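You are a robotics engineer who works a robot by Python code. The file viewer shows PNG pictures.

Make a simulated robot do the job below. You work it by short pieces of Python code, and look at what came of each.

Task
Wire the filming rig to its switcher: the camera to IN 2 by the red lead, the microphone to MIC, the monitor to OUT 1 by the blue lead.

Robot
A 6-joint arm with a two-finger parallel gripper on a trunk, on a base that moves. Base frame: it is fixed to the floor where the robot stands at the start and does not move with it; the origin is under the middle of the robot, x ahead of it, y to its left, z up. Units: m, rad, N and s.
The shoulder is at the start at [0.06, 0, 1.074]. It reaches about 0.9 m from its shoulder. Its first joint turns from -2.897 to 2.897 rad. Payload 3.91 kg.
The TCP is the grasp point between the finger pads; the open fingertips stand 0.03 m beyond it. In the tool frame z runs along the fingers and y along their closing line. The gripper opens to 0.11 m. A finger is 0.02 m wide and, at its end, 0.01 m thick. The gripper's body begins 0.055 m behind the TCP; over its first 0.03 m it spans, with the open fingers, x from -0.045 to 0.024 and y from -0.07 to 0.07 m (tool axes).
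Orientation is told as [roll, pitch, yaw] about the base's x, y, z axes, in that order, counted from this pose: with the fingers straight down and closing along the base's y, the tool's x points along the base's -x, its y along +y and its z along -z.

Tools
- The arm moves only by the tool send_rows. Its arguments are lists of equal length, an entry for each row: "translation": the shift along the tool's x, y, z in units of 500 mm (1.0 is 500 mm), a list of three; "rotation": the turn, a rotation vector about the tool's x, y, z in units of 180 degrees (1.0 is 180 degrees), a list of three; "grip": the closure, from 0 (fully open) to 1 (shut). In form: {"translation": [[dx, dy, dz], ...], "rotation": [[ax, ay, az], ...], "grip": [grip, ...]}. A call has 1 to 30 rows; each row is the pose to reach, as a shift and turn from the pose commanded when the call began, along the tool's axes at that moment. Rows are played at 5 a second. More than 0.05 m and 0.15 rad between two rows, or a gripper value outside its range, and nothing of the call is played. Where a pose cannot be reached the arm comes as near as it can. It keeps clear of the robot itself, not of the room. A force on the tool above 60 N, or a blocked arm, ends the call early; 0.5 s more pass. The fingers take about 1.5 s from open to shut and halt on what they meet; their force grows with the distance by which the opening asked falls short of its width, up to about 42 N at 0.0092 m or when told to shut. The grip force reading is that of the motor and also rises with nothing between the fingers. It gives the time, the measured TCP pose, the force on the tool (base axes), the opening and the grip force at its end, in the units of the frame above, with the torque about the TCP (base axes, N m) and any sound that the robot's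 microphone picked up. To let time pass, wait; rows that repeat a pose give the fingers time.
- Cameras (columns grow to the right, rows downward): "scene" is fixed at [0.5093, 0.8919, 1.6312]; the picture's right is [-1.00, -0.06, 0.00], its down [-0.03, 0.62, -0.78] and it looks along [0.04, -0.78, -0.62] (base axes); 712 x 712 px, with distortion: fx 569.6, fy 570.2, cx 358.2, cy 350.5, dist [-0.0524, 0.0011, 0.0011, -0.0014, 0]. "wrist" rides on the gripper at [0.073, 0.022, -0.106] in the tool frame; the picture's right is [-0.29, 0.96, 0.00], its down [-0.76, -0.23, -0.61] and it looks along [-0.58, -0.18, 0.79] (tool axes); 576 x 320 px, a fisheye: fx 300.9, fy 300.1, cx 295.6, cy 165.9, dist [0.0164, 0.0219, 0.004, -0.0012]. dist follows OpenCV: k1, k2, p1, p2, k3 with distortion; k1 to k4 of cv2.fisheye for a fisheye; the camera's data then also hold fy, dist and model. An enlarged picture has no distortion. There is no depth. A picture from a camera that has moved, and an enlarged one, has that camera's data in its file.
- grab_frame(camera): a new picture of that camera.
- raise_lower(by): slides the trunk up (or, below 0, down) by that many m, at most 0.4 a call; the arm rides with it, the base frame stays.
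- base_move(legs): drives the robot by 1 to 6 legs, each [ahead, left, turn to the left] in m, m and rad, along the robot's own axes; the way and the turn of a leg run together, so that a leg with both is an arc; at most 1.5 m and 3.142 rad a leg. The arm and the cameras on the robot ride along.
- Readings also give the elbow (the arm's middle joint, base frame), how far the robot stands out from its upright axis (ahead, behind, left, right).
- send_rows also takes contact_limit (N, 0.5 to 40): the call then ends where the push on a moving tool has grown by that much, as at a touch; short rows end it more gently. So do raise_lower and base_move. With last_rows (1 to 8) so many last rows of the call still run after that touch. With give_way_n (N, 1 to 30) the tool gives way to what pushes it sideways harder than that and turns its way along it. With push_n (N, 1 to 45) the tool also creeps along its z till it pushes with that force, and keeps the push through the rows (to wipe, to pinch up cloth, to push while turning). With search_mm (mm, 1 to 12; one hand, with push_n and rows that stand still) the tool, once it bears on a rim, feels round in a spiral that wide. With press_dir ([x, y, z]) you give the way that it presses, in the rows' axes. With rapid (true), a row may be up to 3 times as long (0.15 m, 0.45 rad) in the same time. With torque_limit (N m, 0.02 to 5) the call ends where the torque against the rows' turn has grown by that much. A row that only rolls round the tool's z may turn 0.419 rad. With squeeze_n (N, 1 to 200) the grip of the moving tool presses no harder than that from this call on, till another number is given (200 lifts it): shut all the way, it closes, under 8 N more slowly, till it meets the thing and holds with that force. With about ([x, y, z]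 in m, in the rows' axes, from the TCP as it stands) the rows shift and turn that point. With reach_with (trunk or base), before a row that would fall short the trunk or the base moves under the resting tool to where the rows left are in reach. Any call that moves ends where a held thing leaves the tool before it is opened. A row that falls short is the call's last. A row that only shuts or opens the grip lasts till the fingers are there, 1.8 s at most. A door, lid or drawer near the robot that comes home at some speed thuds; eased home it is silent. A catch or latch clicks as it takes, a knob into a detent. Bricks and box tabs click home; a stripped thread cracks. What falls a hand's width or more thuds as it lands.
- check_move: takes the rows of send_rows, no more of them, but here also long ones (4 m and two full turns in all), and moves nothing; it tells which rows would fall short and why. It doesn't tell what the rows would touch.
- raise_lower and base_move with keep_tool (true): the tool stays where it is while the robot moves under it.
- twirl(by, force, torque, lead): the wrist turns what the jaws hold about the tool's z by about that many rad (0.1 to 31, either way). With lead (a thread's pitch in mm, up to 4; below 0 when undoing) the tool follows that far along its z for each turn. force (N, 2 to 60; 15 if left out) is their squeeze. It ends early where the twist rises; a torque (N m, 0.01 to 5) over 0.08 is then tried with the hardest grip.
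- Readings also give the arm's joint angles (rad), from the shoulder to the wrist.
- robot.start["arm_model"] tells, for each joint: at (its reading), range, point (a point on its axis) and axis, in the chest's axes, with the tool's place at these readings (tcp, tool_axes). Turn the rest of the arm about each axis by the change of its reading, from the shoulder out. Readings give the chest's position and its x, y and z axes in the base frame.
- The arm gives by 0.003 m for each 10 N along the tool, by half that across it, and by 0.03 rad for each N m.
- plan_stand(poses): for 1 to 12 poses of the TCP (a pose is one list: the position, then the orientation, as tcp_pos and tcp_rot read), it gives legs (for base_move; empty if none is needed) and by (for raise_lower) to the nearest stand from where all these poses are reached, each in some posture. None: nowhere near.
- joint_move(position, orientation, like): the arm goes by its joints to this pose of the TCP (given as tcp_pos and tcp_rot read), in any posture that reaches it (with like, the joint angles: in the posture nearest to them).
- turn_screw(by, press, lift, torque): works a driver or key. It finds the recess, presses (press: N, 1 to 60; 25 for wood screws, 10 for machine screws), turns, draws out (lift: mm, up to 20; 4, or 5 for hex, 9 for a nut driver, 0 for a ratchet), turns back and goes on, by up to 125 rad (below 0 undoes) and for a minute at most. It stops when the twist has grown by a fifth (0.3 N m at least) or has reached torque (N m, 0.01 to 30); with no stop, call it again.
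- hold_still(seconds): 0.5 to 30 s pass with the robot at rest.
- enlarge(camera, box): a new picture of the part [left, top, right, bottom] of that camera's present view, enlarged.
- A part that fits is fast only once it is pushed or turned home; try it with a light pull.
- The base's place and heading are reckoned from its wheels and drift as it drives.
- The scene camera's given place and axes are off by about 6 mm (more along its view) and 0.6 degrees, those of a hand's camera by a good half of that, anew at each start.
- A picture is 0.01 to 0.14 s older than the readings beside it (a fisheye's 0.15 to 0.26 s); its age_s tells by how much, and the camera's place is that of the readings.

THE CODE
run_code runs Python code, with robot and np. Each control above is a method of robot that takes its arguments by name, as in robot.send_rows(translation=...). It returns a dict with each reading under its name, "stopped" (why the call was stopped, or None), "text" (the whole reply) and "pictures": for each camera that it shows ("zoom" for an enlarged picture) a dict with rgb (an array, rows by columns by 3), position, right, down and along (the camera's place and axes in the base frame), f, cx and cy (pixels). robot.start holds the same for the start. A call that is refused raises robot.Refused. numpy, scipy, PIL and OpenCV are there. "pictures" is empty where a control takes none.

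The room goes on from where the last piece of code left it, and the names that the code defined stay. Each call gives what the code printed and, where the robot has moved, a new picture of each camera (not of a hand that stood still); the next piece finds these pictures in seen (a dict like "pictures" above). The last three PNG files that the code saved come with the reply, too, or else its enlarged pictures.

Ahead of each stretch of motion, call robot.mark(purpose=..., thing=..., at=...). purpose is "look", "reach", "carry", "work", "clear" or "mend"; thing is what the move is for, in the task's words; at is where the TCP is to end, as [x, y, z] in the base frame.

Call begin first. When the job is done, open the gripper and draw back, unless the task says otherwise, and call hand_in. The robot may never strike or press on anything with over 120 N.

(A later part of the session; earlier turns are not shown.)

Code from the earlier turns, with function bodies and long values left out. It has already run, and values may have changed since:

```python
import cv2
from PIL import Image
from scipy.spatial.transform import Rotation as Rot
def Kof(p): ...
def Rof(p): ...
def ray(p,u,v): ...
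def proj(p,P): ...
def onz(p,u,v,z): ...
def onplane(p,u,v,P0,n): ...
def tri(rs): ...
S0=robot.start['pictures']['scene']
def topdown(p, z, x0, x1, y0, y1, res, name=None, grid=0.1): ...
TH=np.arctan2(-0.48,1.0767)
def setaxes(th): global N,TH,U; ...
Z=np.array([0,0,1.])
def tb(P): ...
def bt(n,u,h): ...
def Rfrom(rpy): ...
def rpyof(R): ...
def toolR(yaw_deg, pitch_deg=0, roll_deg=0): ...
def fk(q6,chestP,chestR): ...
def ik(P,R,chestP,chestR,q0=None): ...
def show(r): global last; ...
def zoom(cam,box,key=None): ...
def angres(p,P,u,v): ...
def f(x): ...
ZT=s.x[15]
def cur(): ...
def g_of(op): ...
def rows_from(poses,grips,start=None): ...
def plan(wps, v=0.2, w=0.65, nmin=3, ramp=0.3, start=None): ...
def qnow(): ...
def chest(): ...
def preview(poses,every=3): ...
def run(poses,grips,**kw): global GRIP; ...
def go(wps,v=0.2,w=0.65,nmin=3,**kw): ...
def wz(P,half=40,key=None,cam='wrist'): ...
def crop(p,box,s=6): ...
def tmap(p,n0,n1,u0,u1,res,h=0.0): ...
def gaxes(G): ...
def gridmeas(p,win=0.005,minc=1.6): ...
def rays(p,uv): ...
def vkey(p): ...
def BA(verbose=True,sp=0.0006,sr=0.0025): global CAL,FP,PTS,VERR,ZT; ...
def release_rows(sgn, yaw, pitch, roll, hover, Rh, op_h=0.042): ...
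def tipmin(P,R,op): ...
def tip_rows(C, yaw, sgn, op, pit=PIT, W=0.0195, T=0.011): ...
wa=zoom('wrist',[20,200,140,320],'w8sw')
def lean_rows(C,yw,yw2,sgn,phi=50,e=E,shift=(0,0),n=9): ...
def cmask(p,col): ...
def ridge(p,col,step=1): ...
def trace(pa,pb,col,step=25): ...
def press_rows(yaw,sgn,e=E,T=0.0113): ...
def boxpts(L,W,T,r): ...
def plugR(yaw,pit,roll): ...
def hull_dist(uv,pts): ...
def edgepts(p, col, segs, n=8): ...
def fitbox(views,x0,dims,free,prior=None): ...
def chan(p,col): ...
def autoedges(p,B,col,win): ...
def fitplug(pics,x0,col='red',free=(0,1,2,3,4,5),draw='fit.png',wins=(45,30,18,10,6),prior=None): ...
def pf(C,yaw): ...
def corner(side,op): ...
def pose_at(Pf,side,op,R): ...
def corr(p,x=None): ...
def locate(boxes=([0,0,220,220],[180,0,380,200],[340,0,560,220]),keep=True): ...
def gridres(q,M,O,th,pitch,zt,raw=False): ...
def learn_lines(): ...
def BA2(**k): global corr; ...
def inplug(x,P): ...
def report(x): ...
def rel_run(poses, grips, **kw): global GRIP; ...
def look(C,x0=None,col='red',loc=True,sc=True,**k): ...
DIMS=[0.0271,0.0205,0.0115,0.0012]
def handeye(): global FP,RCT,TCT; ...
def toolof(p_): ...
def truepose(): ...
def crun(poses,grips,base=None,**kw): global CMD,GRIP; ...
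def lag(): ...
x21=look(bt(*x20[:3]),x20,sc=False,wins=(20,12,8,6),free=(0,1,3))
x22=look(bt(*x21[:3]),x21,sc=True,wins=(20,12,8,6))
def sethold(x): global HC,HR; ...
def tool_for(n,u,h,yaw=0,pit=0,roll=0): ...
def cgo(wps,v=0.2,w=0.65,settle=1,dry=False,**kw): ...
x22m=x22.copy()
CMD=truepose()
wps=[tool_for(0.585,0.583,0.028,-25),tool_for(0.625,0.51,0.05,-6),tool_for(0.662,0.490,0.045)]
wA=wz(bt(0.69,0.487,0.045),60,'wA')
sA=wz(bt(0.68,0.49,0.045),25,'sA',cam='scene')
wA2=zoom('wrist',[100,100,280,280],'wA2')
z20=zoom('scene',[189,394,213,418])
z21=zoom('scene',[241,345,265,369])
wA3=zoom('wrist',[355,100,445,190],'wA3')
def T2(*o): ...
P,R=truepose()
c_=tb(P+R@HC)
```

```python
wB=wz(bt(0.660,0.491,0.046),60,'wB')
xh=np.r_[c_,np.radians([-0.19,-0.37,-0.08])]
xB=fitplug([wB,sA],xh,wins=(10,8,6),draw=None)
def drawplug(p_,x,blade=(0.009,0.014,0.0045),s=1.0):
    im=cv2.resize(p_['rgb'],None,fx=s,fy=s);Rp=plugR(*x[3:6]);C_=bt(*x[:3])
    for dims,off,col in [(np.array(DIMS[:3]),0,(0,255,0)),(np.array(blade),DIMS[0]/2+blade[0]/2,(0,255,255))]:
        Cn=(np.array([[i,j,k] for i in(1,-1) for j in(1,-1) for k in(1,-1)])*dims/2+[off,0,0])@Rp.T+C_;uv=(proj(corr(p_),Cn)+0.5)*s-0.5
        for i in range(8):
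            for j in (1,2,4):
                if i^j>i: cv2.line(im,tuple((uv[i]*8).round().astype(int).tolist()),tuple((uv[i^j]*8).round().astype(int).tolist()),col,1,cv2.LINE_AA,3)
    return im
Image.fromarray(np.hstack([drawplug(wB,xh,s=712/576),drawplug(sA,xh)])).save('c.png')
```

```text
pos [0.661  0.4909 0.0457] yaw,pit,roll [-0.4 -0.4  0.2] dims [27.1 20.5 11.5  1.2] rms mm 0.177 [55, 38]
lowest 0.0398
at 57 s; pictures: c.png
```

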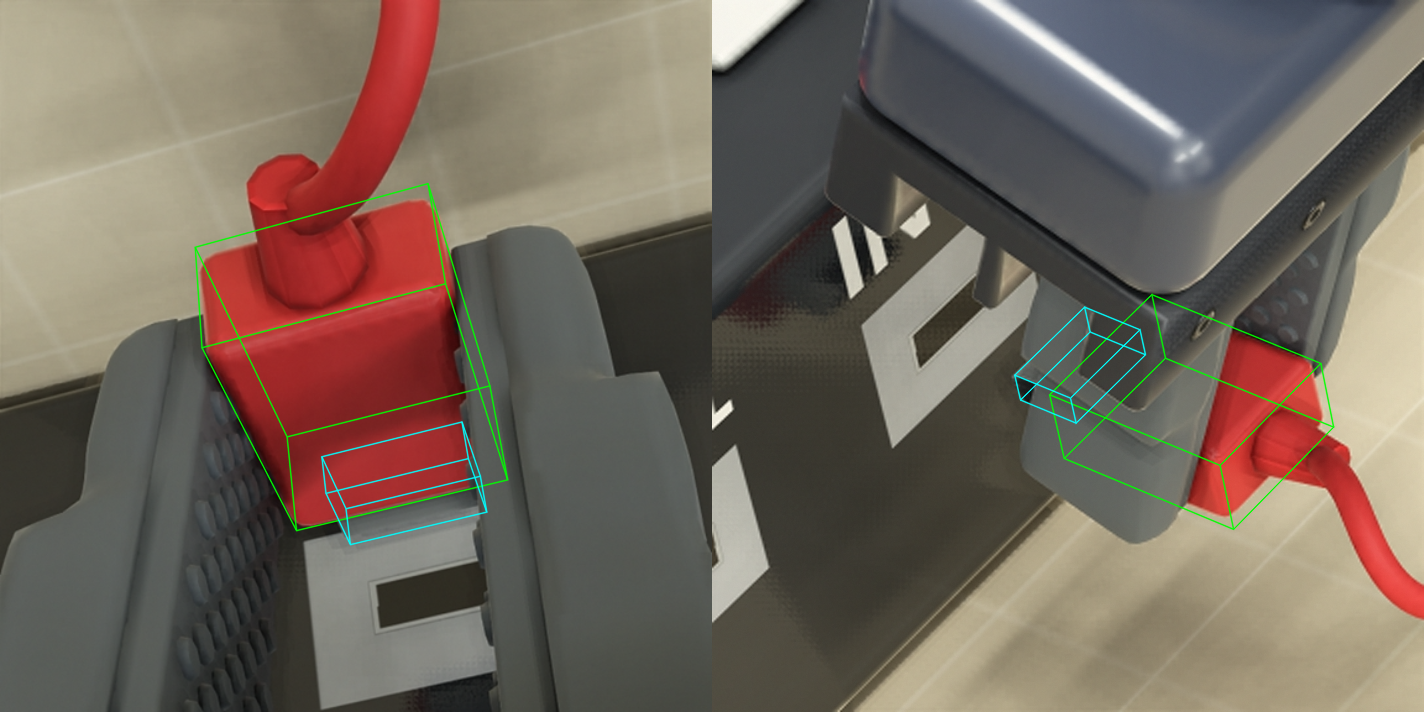

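```python
xh2=np.r_[0.6608,0.4910,0.0457,np.radians([-0.25,-0.37,0.0])];sethold(xh2)
CMD=truepose();NFACE=0.6995;HL=0.0133;BL=0.009
def feed(u,h,n0,nface=NFACE,hl=HL,bl=BL,extra=0.001):
    ntouch=nface-hl-bl;nhome=nface-hl
    ns=list(np.linspace(n0,ntouch-0.002,5)[1:])+list(np.arange(ntouch-0.001,nhome+extra+1e-6,0.001))
    return [tool_for(n_,u,h) for n_ in ns]
robot.mark(purpose='work',thing='red lead into IN 2',at=tool_for(NFACE-HL,0.4905,0.045)[0].tolist())
p=feed(0.4905,0.045,0.6608);print(len(p))
r=crun(p,np.ones(len(p)),contact_limit=8)
def plugnow():
    P,R=truepose();c_=tb(P+R@HC);a=np.degrees(Rot.from_matrix(Rot.from_rotvec([0,0,-TH]).as_matrix()@R@HR).as_euler('xyz'))[::-1]
    print('plug by hold',c_,a.round(1),'front gap mm',round((NFACE-c_[0]-HL)*1e3,1));return np.r_[c_,np.radians(a)]
locate();xh=plugnow()
wB=wz(bt(*xh[:3]),60,'wB');sA=wz(bt(*xh[:3]),20,'sA',cam='scene')
Image.fromarray(np.hstack([drawplug(wB,xh,s=712/576),drawplug(sA,xh)])).save('c.png')
```

```text
hold c [ 0.5 -0.1 28.6] pitch 20.6
16
t 58.5 stop stopped in row 7: the force on the tool changed by as much as was asked; the commanded pose now lies on the row's line, as far along as the tool got | tb [0.6669 0.489  0.0714] rpy [ -0.2 -20.7 -23.6] F(n,u,z) [-0.   0.1  2.7] T [-0.03, -0.05, 0.0] open 0.02 gf 41.8 q [-0.492, 0.778, 0.0, 1.456, -0.298, 0.607, 0.702]
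["stopped in row 7: the force on the tool changed by as much as was asked; the commanded pose now lies on the row's line, as far along as the tool got"]
grid pts [71, 9, 38] true-read (n,u,h) mm [ 0.44 -0.45 -0.72] rot mrad [-2.   0.2 -0.9] sd [0.1 0.1 0.  0.3 0.6 0.3] med res 0.011
plug by hold [0.6773 0.4903 0.045 ] [ 0.3 -0.1 -0.2] front gap mm 8.9
at 58 s; pictures: scene, wrist, c.png
```

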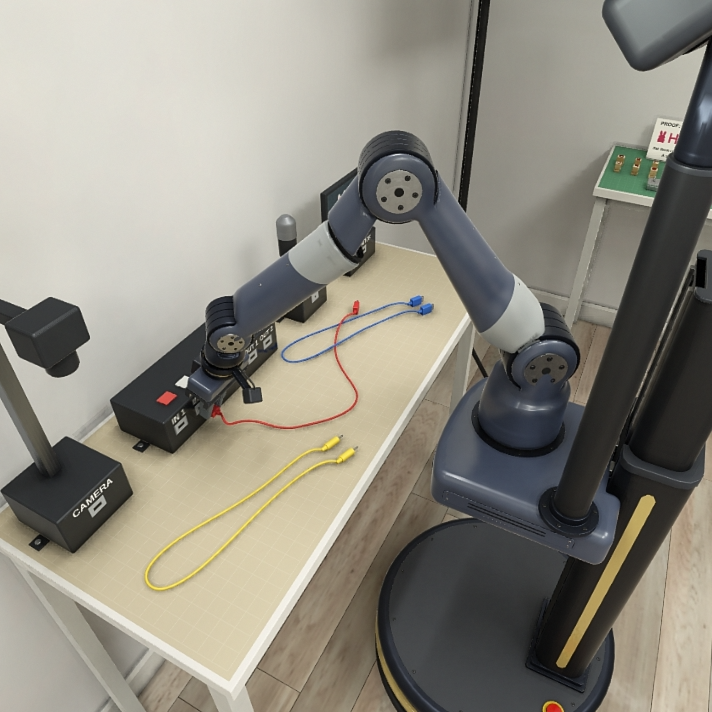

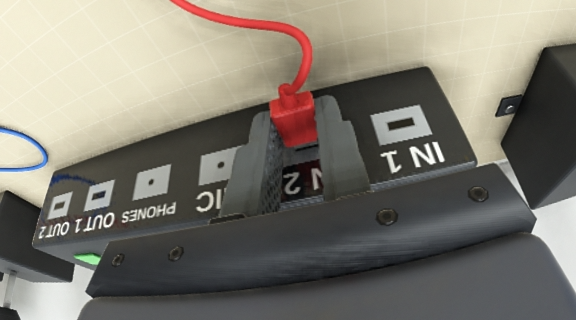

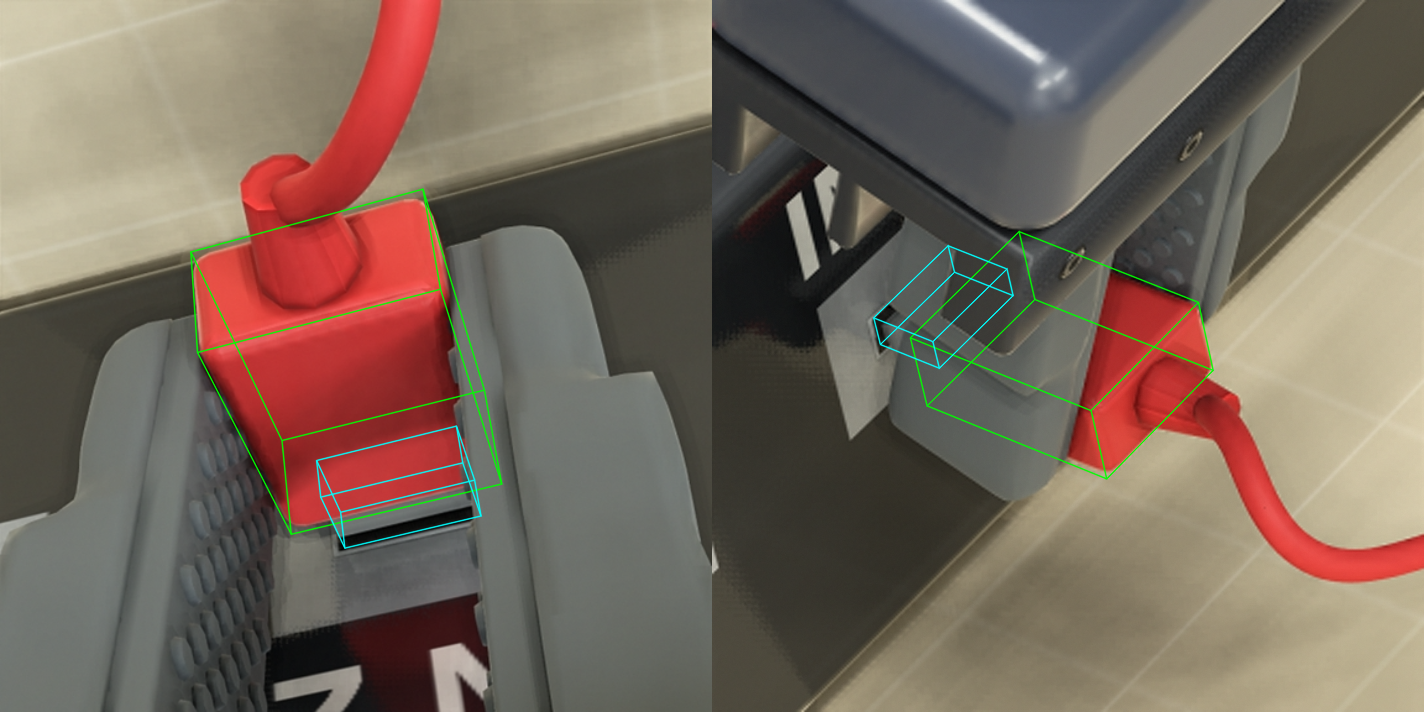

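```python
wC=wz(bt(0.699,0.488,0.047),28,'wC');print(r['text'])
q=corr(wC);print(proj(q,[bt(0.6995,0.4905-0.0075,0.045+0.00275),bt(0.6995,0.4905-0.0075,0.045-0.00275)]))
```

```text
clock: 58.5
tcp_pos: [0.8084, 0.1741, 0.9317]
tcp_rot: [-0.003, -0.362, -0.412]
contact_force: [0.0, 0.1, 2.7]
ft_torque: [-0.03, -0.05, 0.0]
opening: 0.02
grasp_force: 41.8
joint angles: [-0.492, 0.778, 0.0, 1.456, -0.298, 0.607, 0.702]
elbow: [0.4959, 0.1878, 1.3556]
joints allow a turn about the tool's z of: [2.269, -3.665]
trunk travel left (down, up): [-0.514, 0.076]
robot x, y, heading: [0.2065, 0.1942, -0.423]
stands out: [0.578, 0.296, 0.296, 0.296]
chest position: [0.2088, 0.195, 1.0753]
chest axes: [[0.9122, -0.4098, -0.0007], [0.4098, 0.9122, -0.0009], [0.001, 0.0006, 1.0]]
stopped in row 7: the force on the tool changed by as much as was asked; the commanded pose now lies on the row's line, as far along as the tool got
[[225.3562 314.7566]
 [219.0187 259.0438]]
at 58 s; pictures: 262_zoom.png
```

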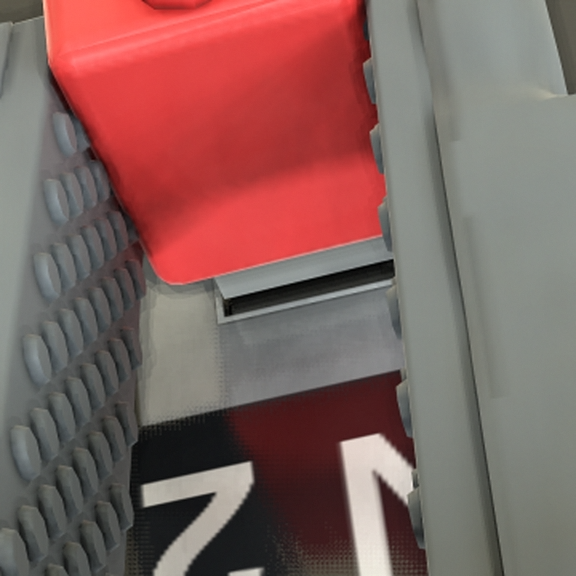

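```python
def press(n=20,search=3,rows=8):
    P,R=cur();d=(R.T@N).tolist();kw=dict(search_mm=search) if search else {}
    r=robot.send_rows(translation=[[0,0,0]]*rows,rotation=[[0,0,0]]*rows,grip=[1.0]*rows,push_n=n,press_dir=d,**kw);show(r);print(r['text'].split('\n')[-1]);print([l_ for l_ in r['text'].split('\n') if 'mean' in l_ or 'sound' in l_ or 'heard' in l_]);return r
r=press(20,3,3)
locate();xh=plugnow()
wB=wz(bt(*xh[:3]),60,'wB');sA=wz(bt(*xh[:3]),20,'sA',cam='scene')
Image.fromarray(np.hstack([drawplug(wB,xh,s=712/576),drawplug(sA,xh)])).save('c.png')
```

```text
t 62.3 stop stopped in row 3: it sank and bears again, or is held from two sides; the commanded pose is now the measured one | tb [0.6789 0.4897 0.0745] rpy [  0.4 -15.4 -23.8] F(n,u,z) [-4.5  1.2  2.5] T [0.05, 0.02, -0.02] open 0.0197 gf 41.8 q [-0.459, 0.815, 0.0, 1.351, -0.162, 0.737, 0.56]
stopped in row 3: it sank and bears again, or is held from two sides; the commanded pose is now the measured one
['mean force: [-7.11, 3.46, 2.83]', 'heard: snap']
grid pts [68, 10, 33] true-read (n,u,h) mm [ 1.36 -0.53 -0.56] rot mrad [-0.4  2.4  0.5] sd [0.1 0.1 0.1 0.4 1.  0.3] med res 0.015
plug by hold [0.6857 0.4904 0.0468] [0.3 5.4 0.5] front gap mm 0.5
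at 62 s; pictures: scene, wrist, c.png
```

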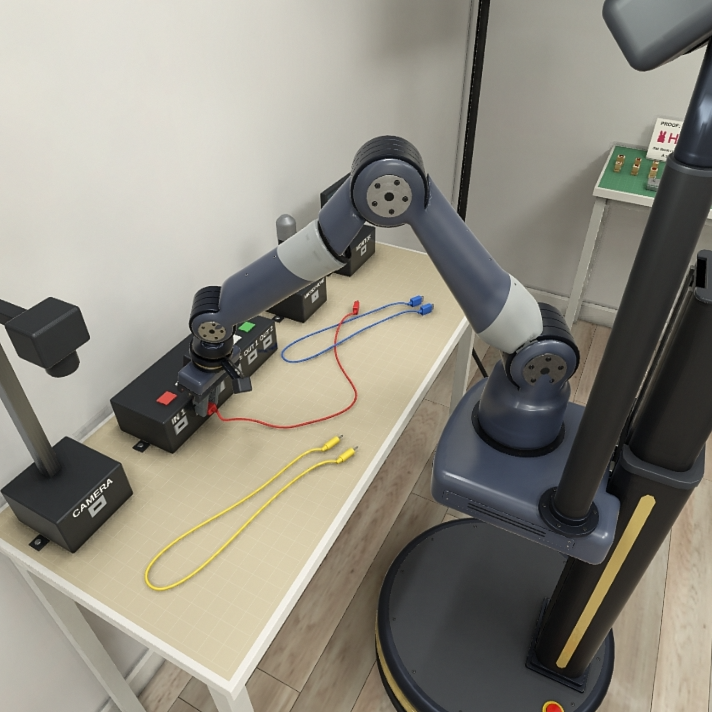

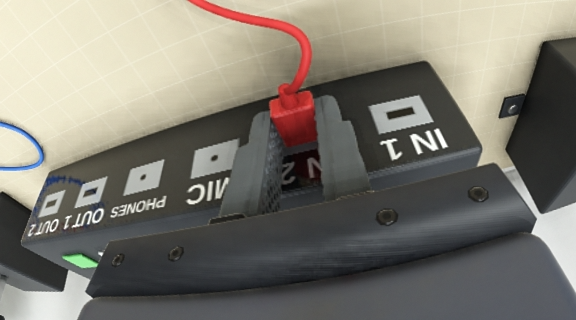

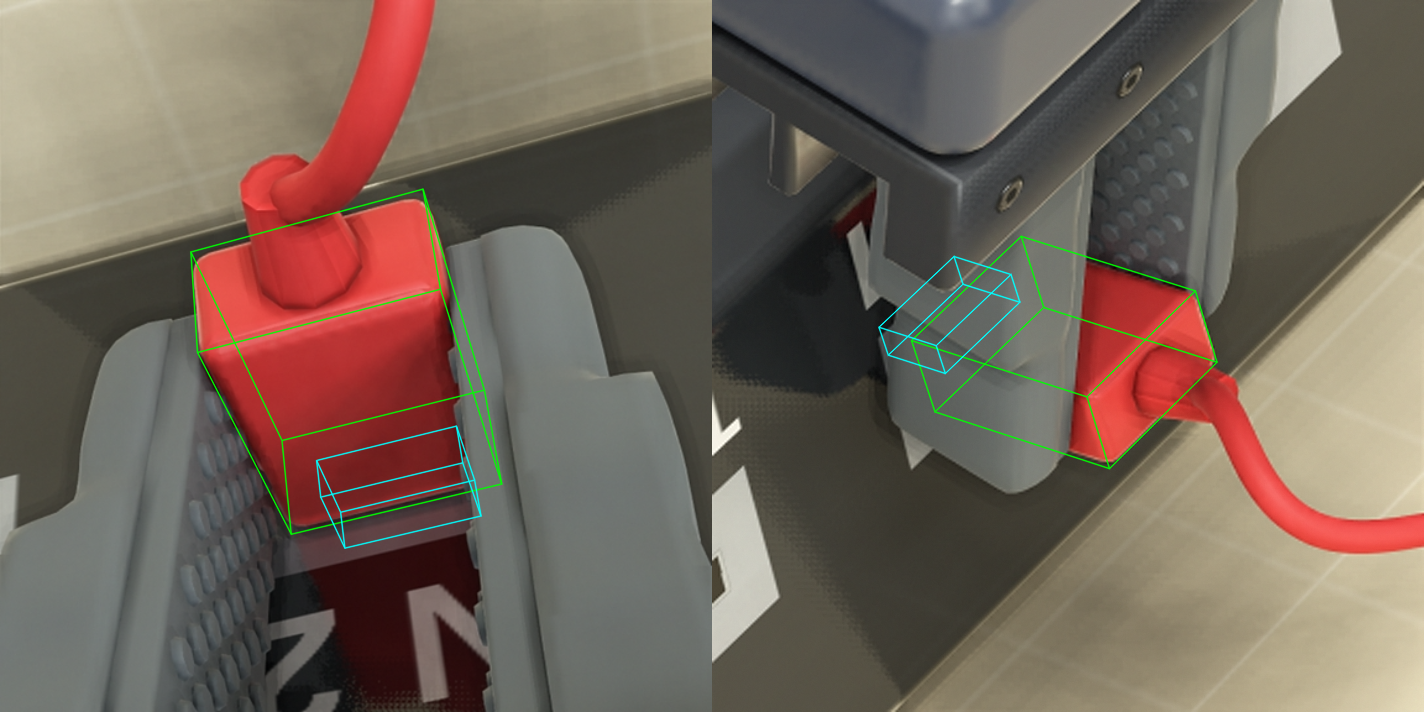

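```python
CMD=truepose()
p=[tool_for(0.6857+0.0012*s,0.4904,0.0468-0.0017*s,0.3*(1-s),5.4*(1-s),0.5*(1-s)) for s in (0.2,0.5,0.8,1,1,1)]
r=crun(p,np.ones(len(p)),contact_limit=18)
locate();xh=plugnow()
wB=wz(bt(*xh[:3]),60,'wB');sA=wz(bt(*xh[:3]),20,'sA',cam='scene')
Image.fromarray(np.hstack([drawplug(wB,xh,s=712/576),drawplug(sA,xh)])).save('c.png')
```

```text
t 63.7 stop None | tb [0.6765 0.4893 0.0717] rpy [ -0.3 -20.3 -23.7] F(n,u,z) [-5.7 -1.3  0.9] T [-0.01, 0.07, -0.03] open 0.0197 gf 42.3 q [-0.482, 0.796, 0.0, 1.419, -0.279, 0.627, 0.675]
['mean force: [-4.86, 1.37, 1.2]']
grid pts [63, 10, 30] true-read (n,u,h) mm [ 0.4  -0.68  0.08] rot mrad [-0.8 -1.6  2.2] sd [0.1 0.1 0.1 0.5 0.9 0.3] med res 0.017
plug by hold [0.6859 0.4904 0.0451] [ 0.3  0.2 -0.2] front gap mm 0.3
at 64 s; pictures: scene, wrist, c.png
```

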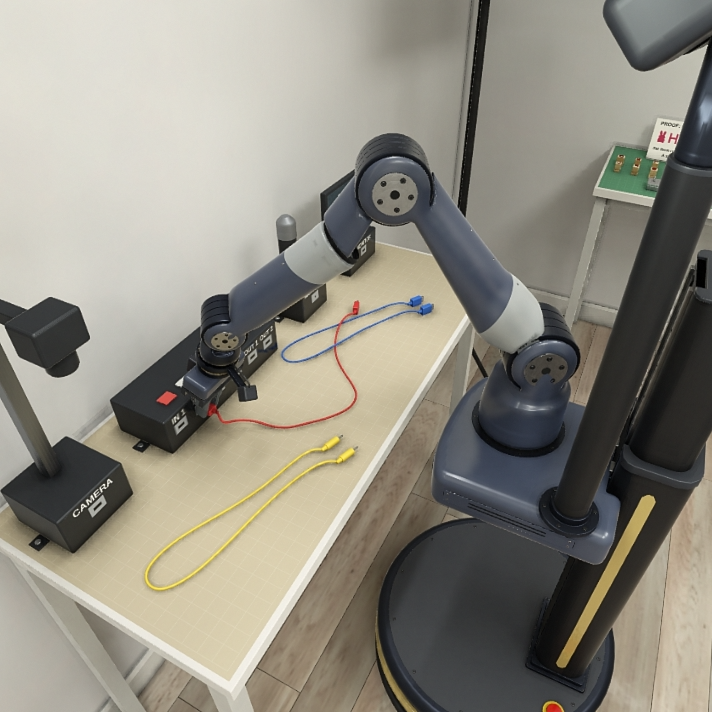

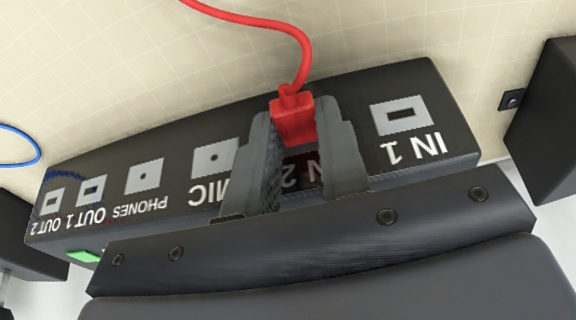

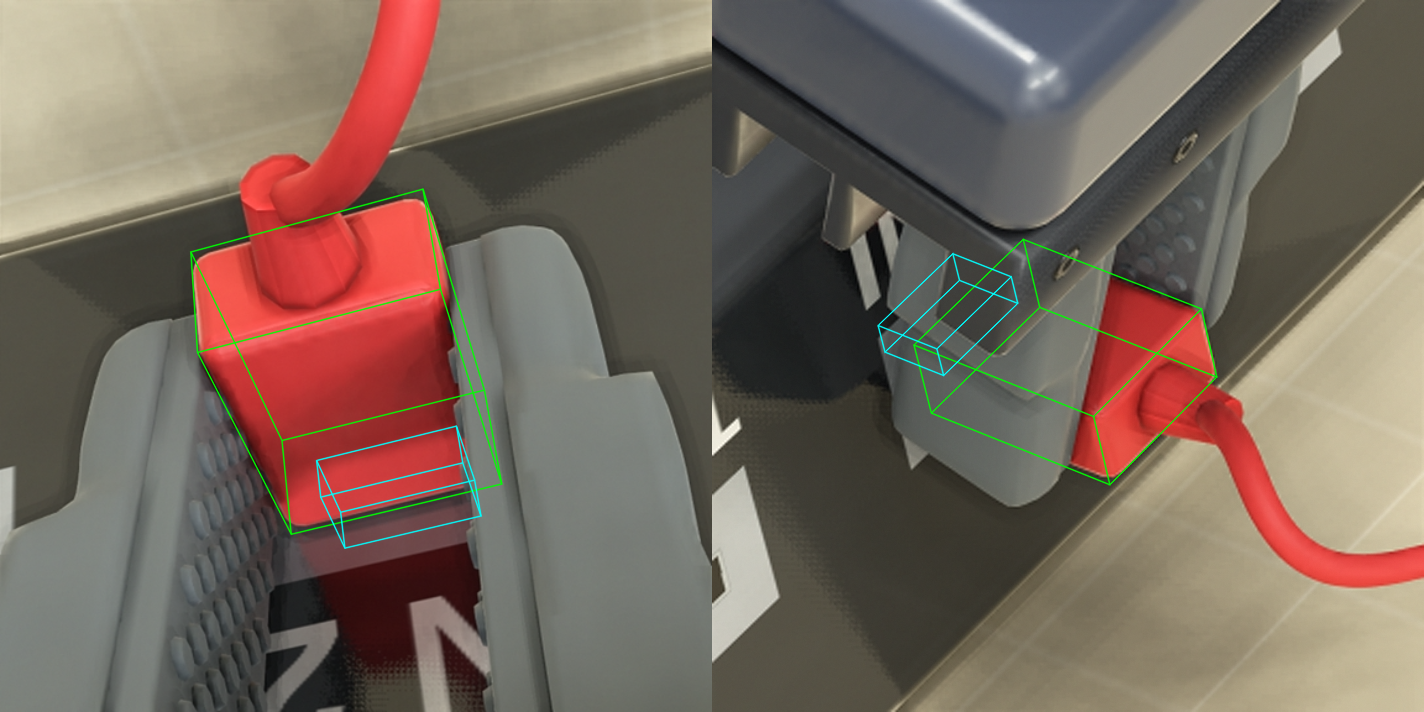

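```python
P,R=CMD
p=[(P-N*d*1e-3,R) for d in (0.6,1.2,1.6,1.9,1.9,1.9)]
r=crun(p,np.ones(len(p)))
locate();xh=plugnow()
```

```text
t 65.0 stop None | tb [0.6763 0.4893 0.0716] rpy [ -0.2 -20.7 -23.6] F(n,u,z) [-2.   0.8  2.1] T [0.03, -0.05, 0.04] open 0.0197 gf 42.2 q [-0.482, 0.792, 0.0, 1.426, -0.283, 0.616, 0.677]
['mean force: [-0.93, 0.99, 2.27]']
grid pts [63, 11, 32] true-read (n,u,h) mm [ 0.27  0.22 -0.71] rot mrad [-0.6 -0.2 -0.2] sd [0.1 0.1 0.1 0.4 0.8 0.3] med res 0.021
plug by hold [0.6859 0.4903 0.045 ] [ 0.3 -0.1 -0. ] front gap mm 0.3
at 65 s; pictures: scene, wrist, 282_zoom.png, 283_zoom.png, 284_zoom.png
```

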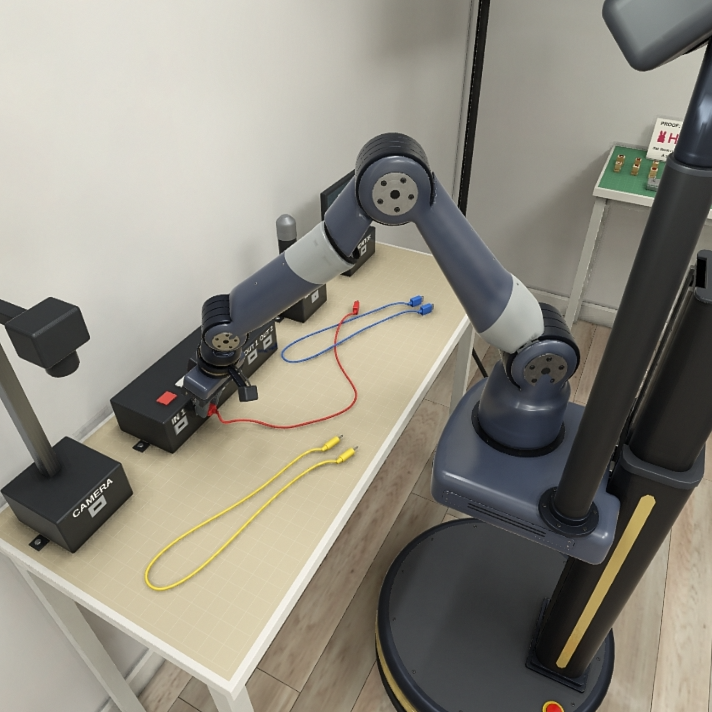

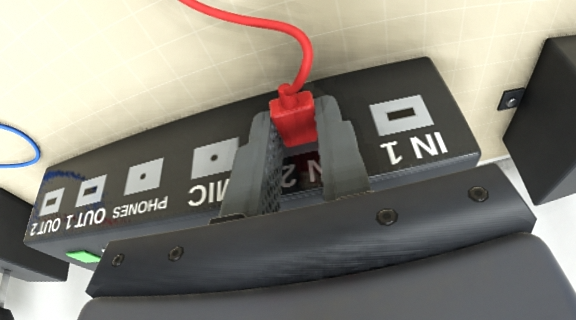

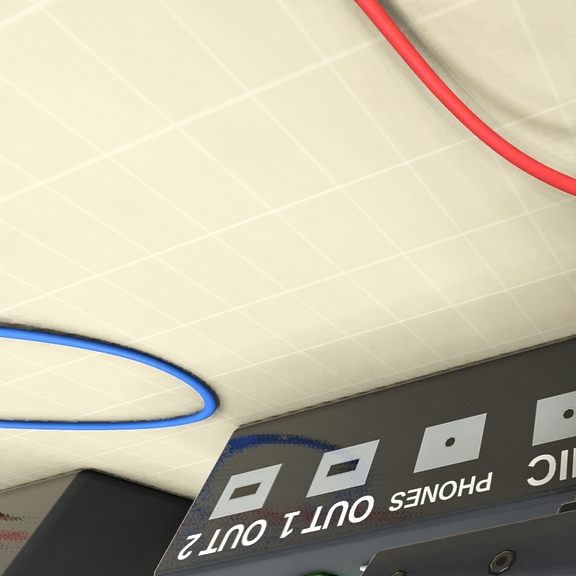

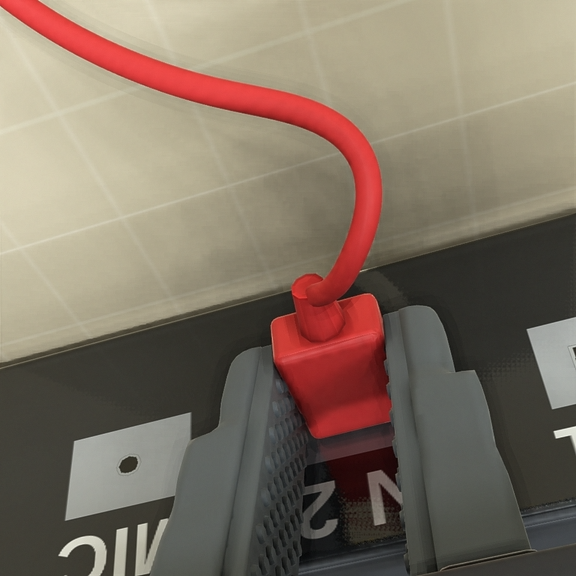

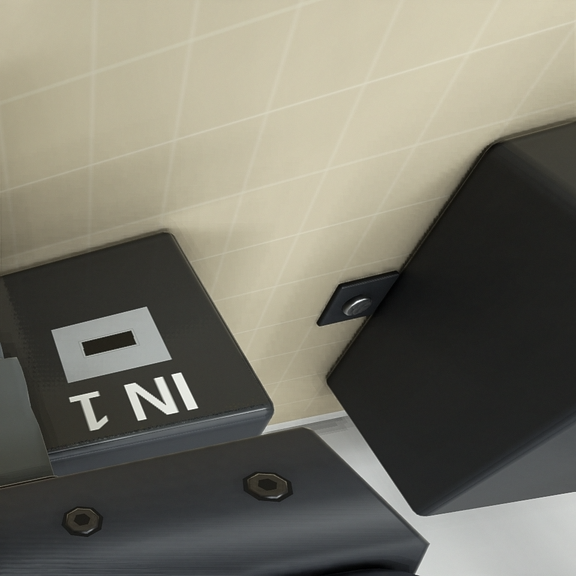

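```python
def meanF(r):
    m=[l_ for l_ in r['text'].split('\n') if l_.startswith('mean force')]
    F_=np.array(eval(m[0].split(':')[1])) if m else np.array(r['contact_force']);o=np.array([F_@N,F_@U,F_[2]]);print('mean F(n,u,h)',o.round(1));return o
P,R=CMD
p=[(P-N*d*1e-3,R) for d in (0.8,1.6,2.2,2.2,2.2,2.2)]
r=crun(p,np.ones(len(p)));meanF(r)
locate();xh=plugnow()
sA=wz(bt(0.52,0.0,0.01),60,'sB',cam='scene');sb=wz(bt(0.48,-0.04,0.01),20,'sb',cam='scene');sr=wz(bt(0.60,0.03,0.01),20,'sr',cam='scene')
```

```text
t 66.3 stop None | tb [0.6762 0.4892 0.0715] rpy [ -0.2 -20.9 -23.7] F(n,u,z) [2.7 0.1 1.7] T [-0.05, -0.1, 0.02] open 0.0197 gf 42.3 q [-0.483, 0.791, 0.0, 1.429, -0.29, 0.613, 0.686]
['mean force: [2.5, -1.04, 2.23]']
mean F(n,u,h) [2.7 0.1 2.2]
grid pts [62, 7, 30] true-read (n,u,h) mm [ 1.76 -0.64 -0.29] rot mrad [-0.3 -0.7 -0.9] sd [0.1 0.1 0.1 0.4 0.9 0.3] med res 0.014
plug by hold [0.6859 0.4904 0.0449] [ 0.2 -0.3 -0. ] front gap mm 0.3
at 66 s; pictures: scene, wrist, 291_zoom.png, 293_zoom.png, 295_zoom.png
```

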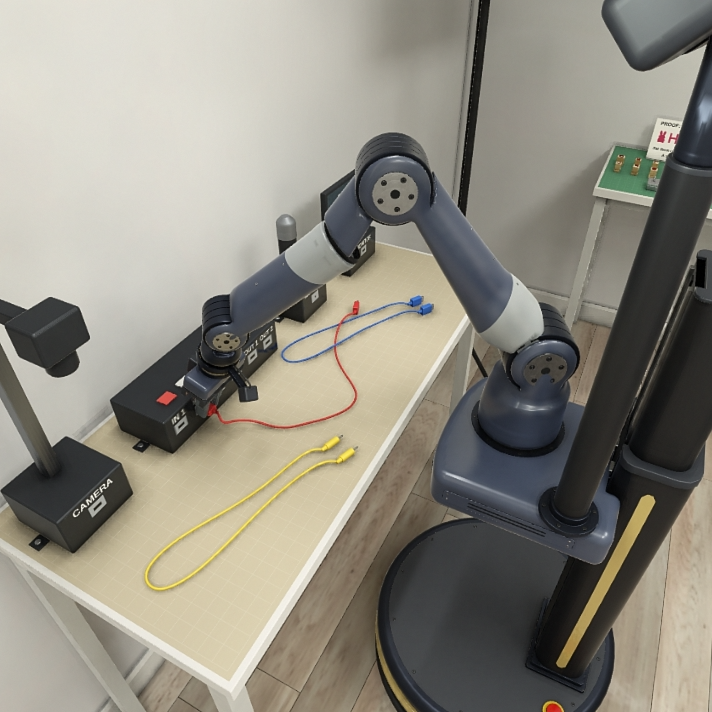

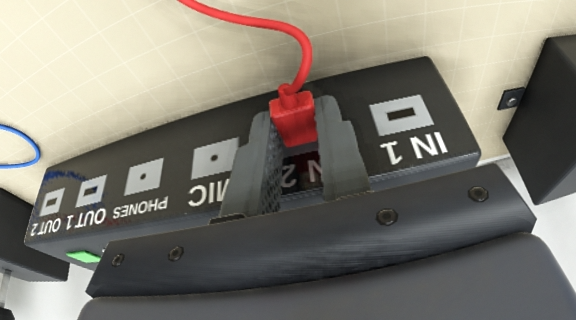

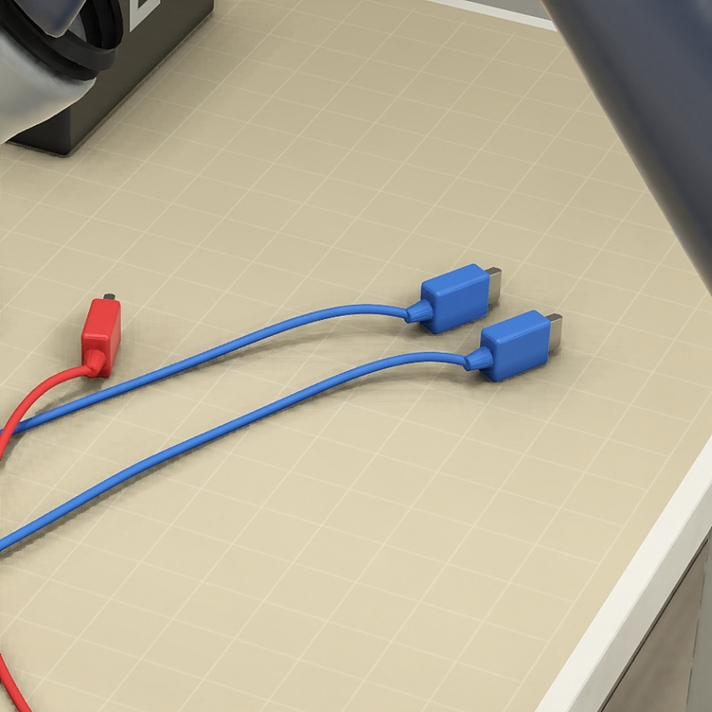

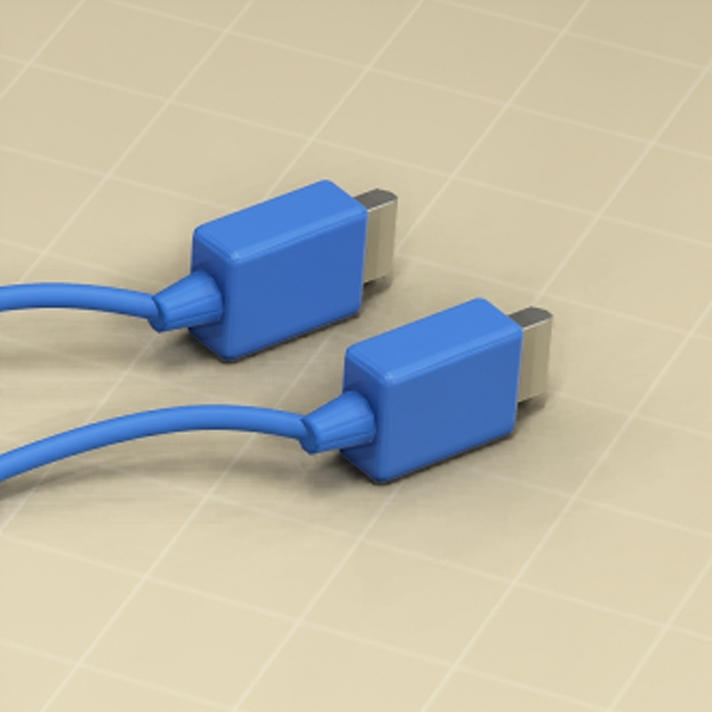

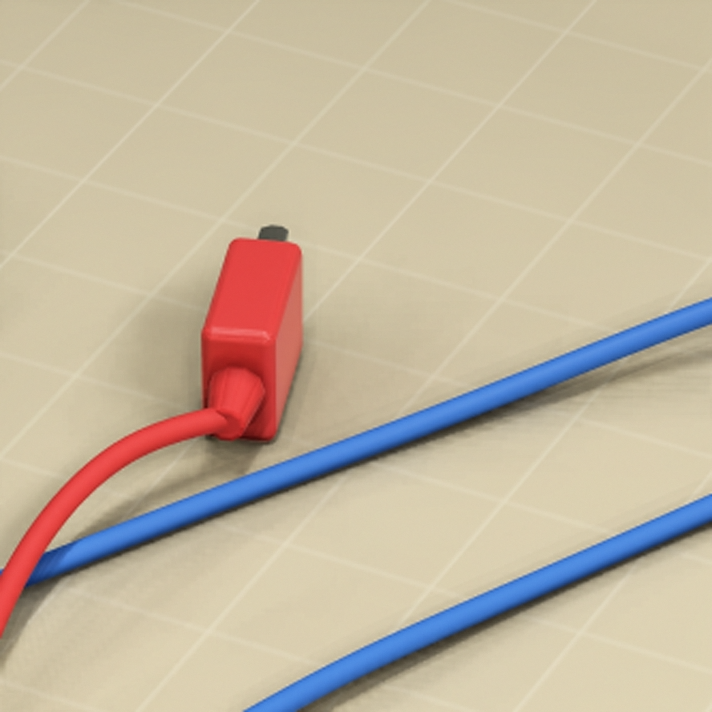

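```python
DIMS=[0.0266,0.0205,0.0115,0.0012]
def guess_edge(p_,f,r_,h=0.020):
    q=corr(p_);A=tb(onz(q,*f,ZT+h));B=tb(onz(q,*r_,ZT+h));d=A-B;return np.r_[(A+B)[:2]/2,0.01025,np.arctan2(d[1],d[0]),0,np.pi/2]
xB2=fitplug([sb],guess_edge(sb,(500,312),(365,365)),'blue',free=(0,1,3),wins=(14,8,6),draw=None)
xB1=fitplug([sb],guess_edge(sb,(346,193),(215,243)),'blue',free=(0,1,3),wins=(14,8,6),draw=None)
xR2=fitplug([sr],guess_edge(sr,(266,241),(238,334)),'red',free=(0,1,3),wins=(14,8,6),draw=None)
def tview(n0=0.33,n1=0.82,u0=-0.33,u1=0.88,res=0.001,name='top.png'):
    pic=robot.grab_frame(camera='scene')['pictures']['scene'];pic['cam']='scene'
    im=tmap(pic,n0,n1,u0,u1,res,0.003)
    for x in np.arange(np.ceil(n0*10)/10,n1,0.1):
        r_=int(round((n1-x)/res));cv2.line(im,(0,r_),(im.shape[1],r_),(0,160,160),1);cv2.putText(im,'%.1f'%x,(2,r_-2),0,0.45,(255,0,255),1)
    for y in np.arange(np.ceil(u0*10)/10,u1,0.1):
        c_=int(round((u1-y)/res));cv2.line(im,(c_,0),(c_,im.shape[0]),(0,160,160),1);cv2.putText(im,'%.1f'%y,(c_+2,im.shape[0]-4),0,0.45,(255,0,255),1)
    Image.fromarray(im).save(name)
tview()
```

```text
pos [ 0.4656 -0.037   0.0103] yaw,pit,roll [-121.7    0.    90. ] dims [26.6 20.5 11.5  1.2] rms mm 0.1 [110]
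lowest 0.0
pos [ 0.5    -0.0574  0.0103] yaw,pit,roll [-121.5    0.    90. ] dims [26.6 20.5 11.5  1.2] rms mm 0.106 [110]
lowest 0.0
pos [0.6155 0.0335 0.0103] yaw,pit,roll [-72.5   0.   90. ] dims [26.6 20.5 11.5  1.2] rms mm 0.087 [115]
lowest 0.0
at 66 s; pictures: top.png
```

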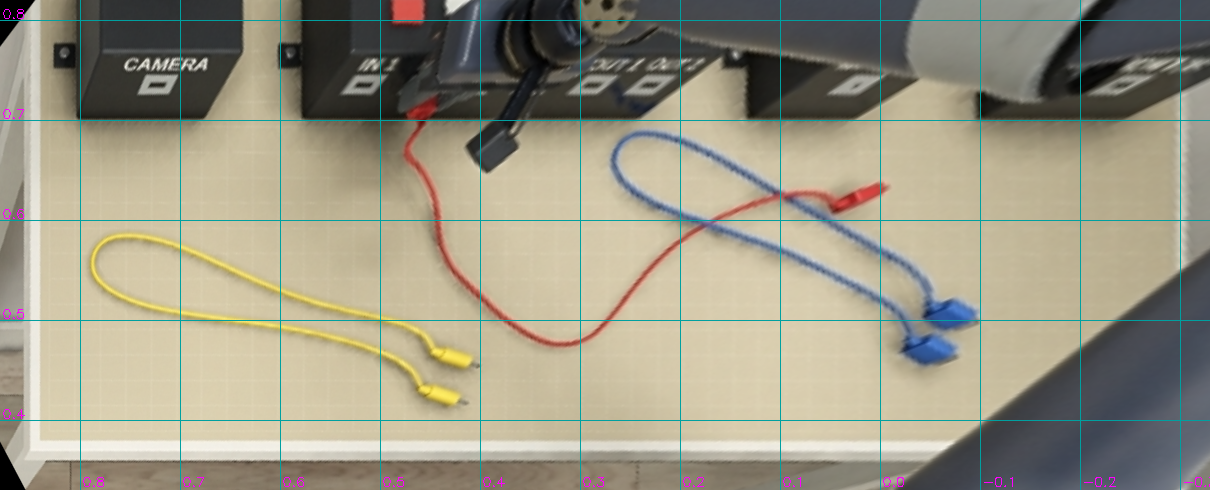

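```python
P,R=CMD;P1=P+N*0.0012
robot.mark(purpose='clear',thing='red lead at IN 2',at=(P1-R[:,2]*0.05).tolist())
p=[(P1,R),(P1,R)];g=[1.0,g_of(0.034)]
p2,g2=plan([(P1-R[:,2]*0.045,R)],v=0.12,start=(P1,R))
r=crun(p+p2,g+[g_of(0.034)]*len(p2),)
ywB=np.degrees(xB2[3]);Rg=toolR(ywB,0);Pg=bt(xB2[0],xB2[1],0.03+0.008)
wps=[(bt(0.56,0.27,0.15),toolR(-45,12),g_of(0.03)),(Pg+Z*0.06,toolR(ywB+3,1)),(Pg+Z*0.02,Rg),(Pg,Rg)]
cgo(wps,v=0.2,dry=True)
sI=wz(bt(0.68,0.49,0.045),22,'sI',cam='scene')
```

```text
t 68.2 stop None | tb [0.6591 0.4897 0.1133] rpy [ -0.5 -20.5 -23.7] F(n,u,z) [-0.1 -0.   0.1] T [-0.03, 0.0, 0.02] open 0.0336 gf 0.0 q [-0.499, 0.689, 0.0, 1.454, -0.265, 0.7, 0.668]
0 [0.657 0.487 0.115] [-0.5   0.68  1.47 -0.27  0.69  0.69] err 0.0000 wrist [0.59 0.49 0.31] elbow [0.35 0.36 0.52]
3 [0.62  0.41  0.133] [-0.4   0.54  1.62 -0.27  0.75  0.85] err 0.0000 wrist [0.56 0.43 0.33] elbow [0.32 0.33 0.54]
6 [0.575 0.31  0.148] [-0.2   0.4   1.77 -0.24  0.83  0.99] err 0.0000 wrist [0.54 0.34 0.35] elbow [0.28 0.29 0.56]
9 [0.54  0.212 0.149] [ 0.06  0.33  1.85 -0.18  0.85  1.05] err 0.0000 wrist [0.52 0.24 0.35] elbow [0.26 0.26 0.57]
12 [0.509 0.112 0.143] [ 0.37  0.35  1.84 -0.13  0.87  1.08] err 0.0000 wrist [0.5  0.14 0.35] elbow [0.26 0.23 0.57]
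15 [0.481 0.018 0.129] [ 0.64  0.45  1.75 -0.07  0.9   1.14] err 0.0000 wrist [0.48 0.03 0.33] elbow [0.28 0.18 0.56]
18 [ 0.466 -0.037  0.091] [ 0.79  0.6   1.66 -0.01  0.88  1.31] err 0.0000 wrist [ 0.47 -0.03  0.3 ] elbow [0.3  0.14 0.53]
21 [ 0.466 -0.037  0.038] [0.79 0.71 1.69 0.   0.75 1.33] err 0.0000 wrist [ 0.47 -0.04  0.24] elbow [0.32 0.11 0.51]
22 [ 0.466 -0.037  0.038] [0.79 0.71 1.69 0.   0.75 1.33] err 0.0000 wrist [ 0.47 -0.04  0.24] elbow [0.32 0.11 0.51]
every row is in reach
at 68 s; pictures: scene, wrist, 301_zoom.png
```

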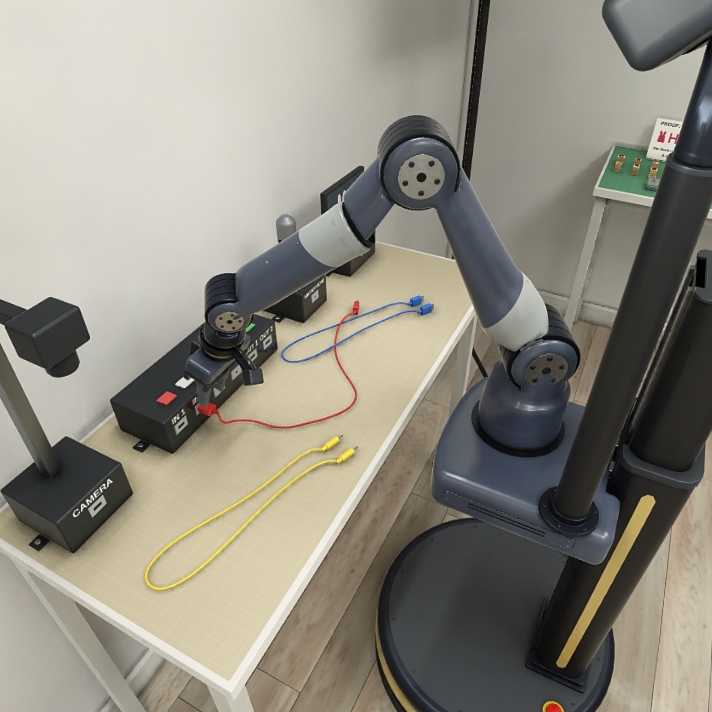

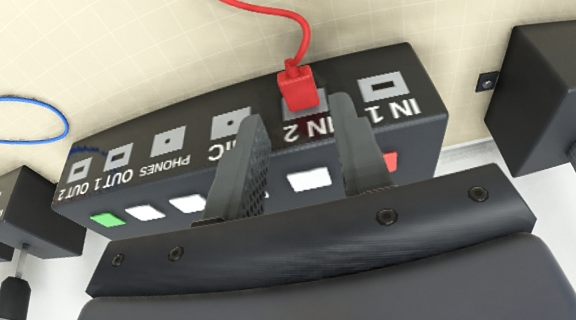

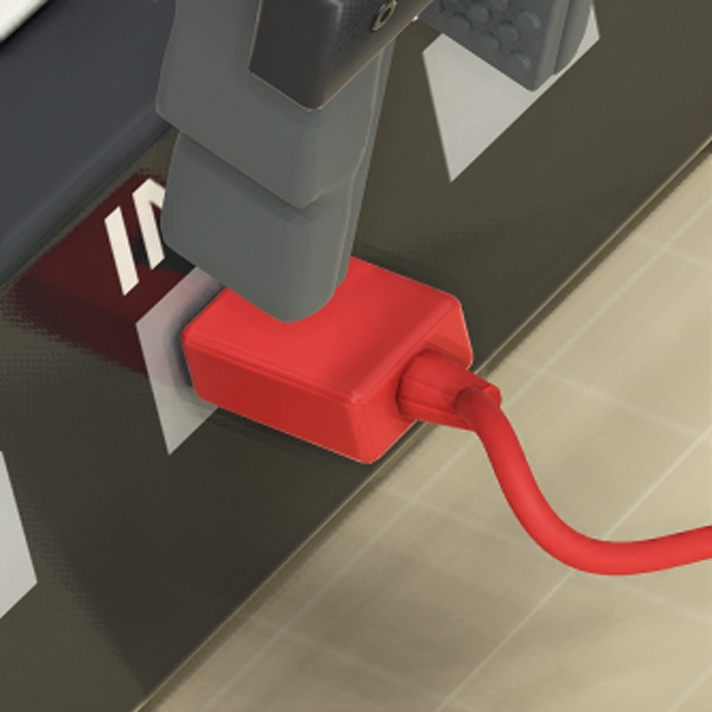

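```python
def sync(k=0.5):
    global CMD
    P,R=truepose();lag();CMD=(CMD[0]+k*(P-CMD[0]),Rot.from_rotvec(k*Rot.from_matrix(R@CMD[1].T).as_rotvec()).as_matrix()@CMD[1])
sync(0.5)
robot.mark(purpose='reach',thing='blue lead, to lift it off the red lead',at=Pg.tolist())
p,g=plan(wps,0.2,0.65,start=CMD)
r=crun(p+[p[-1]],np.r_[g,1.0],squeeze_n=25)
locate();lag()
w_=wz(bt(*xB2[:3]),70)
```

```text
true - cmd mm (n,u,h) [ 0.56 -0.8  -0.82] deg [-0.27  0.28  0.05]
t 74.1 stop None | tb [ 0.4659 -0.038   0.0373] rpy [  -0.2    0.  -145.9] F(n,u,z) [0.1 0.  1.4] T [-0.01, -0.03, 0.01] open 0.0113 gf 19.8 q [0.792, 0.712, 0.0, 1.681, 0.0, 0.752, 1.33]
grid pts [38, 13, 50] true-read (n,u,h) mm [ 0.03  1.53 -0.01] rot mrad [ 0.2 -0.2 -0.4] sd [0.1 0.1 0.1 0.4 1.2 0.4] med res 0.019
true - cmd mm (n,u,h) [ 1.44 -0.62 -0.26] deg [ 0.2   0.04 -0.17]
at 74 s; pictures: scene, wrist, 305_zoom.png, 306_zoom.png, 308_zoom.png
```

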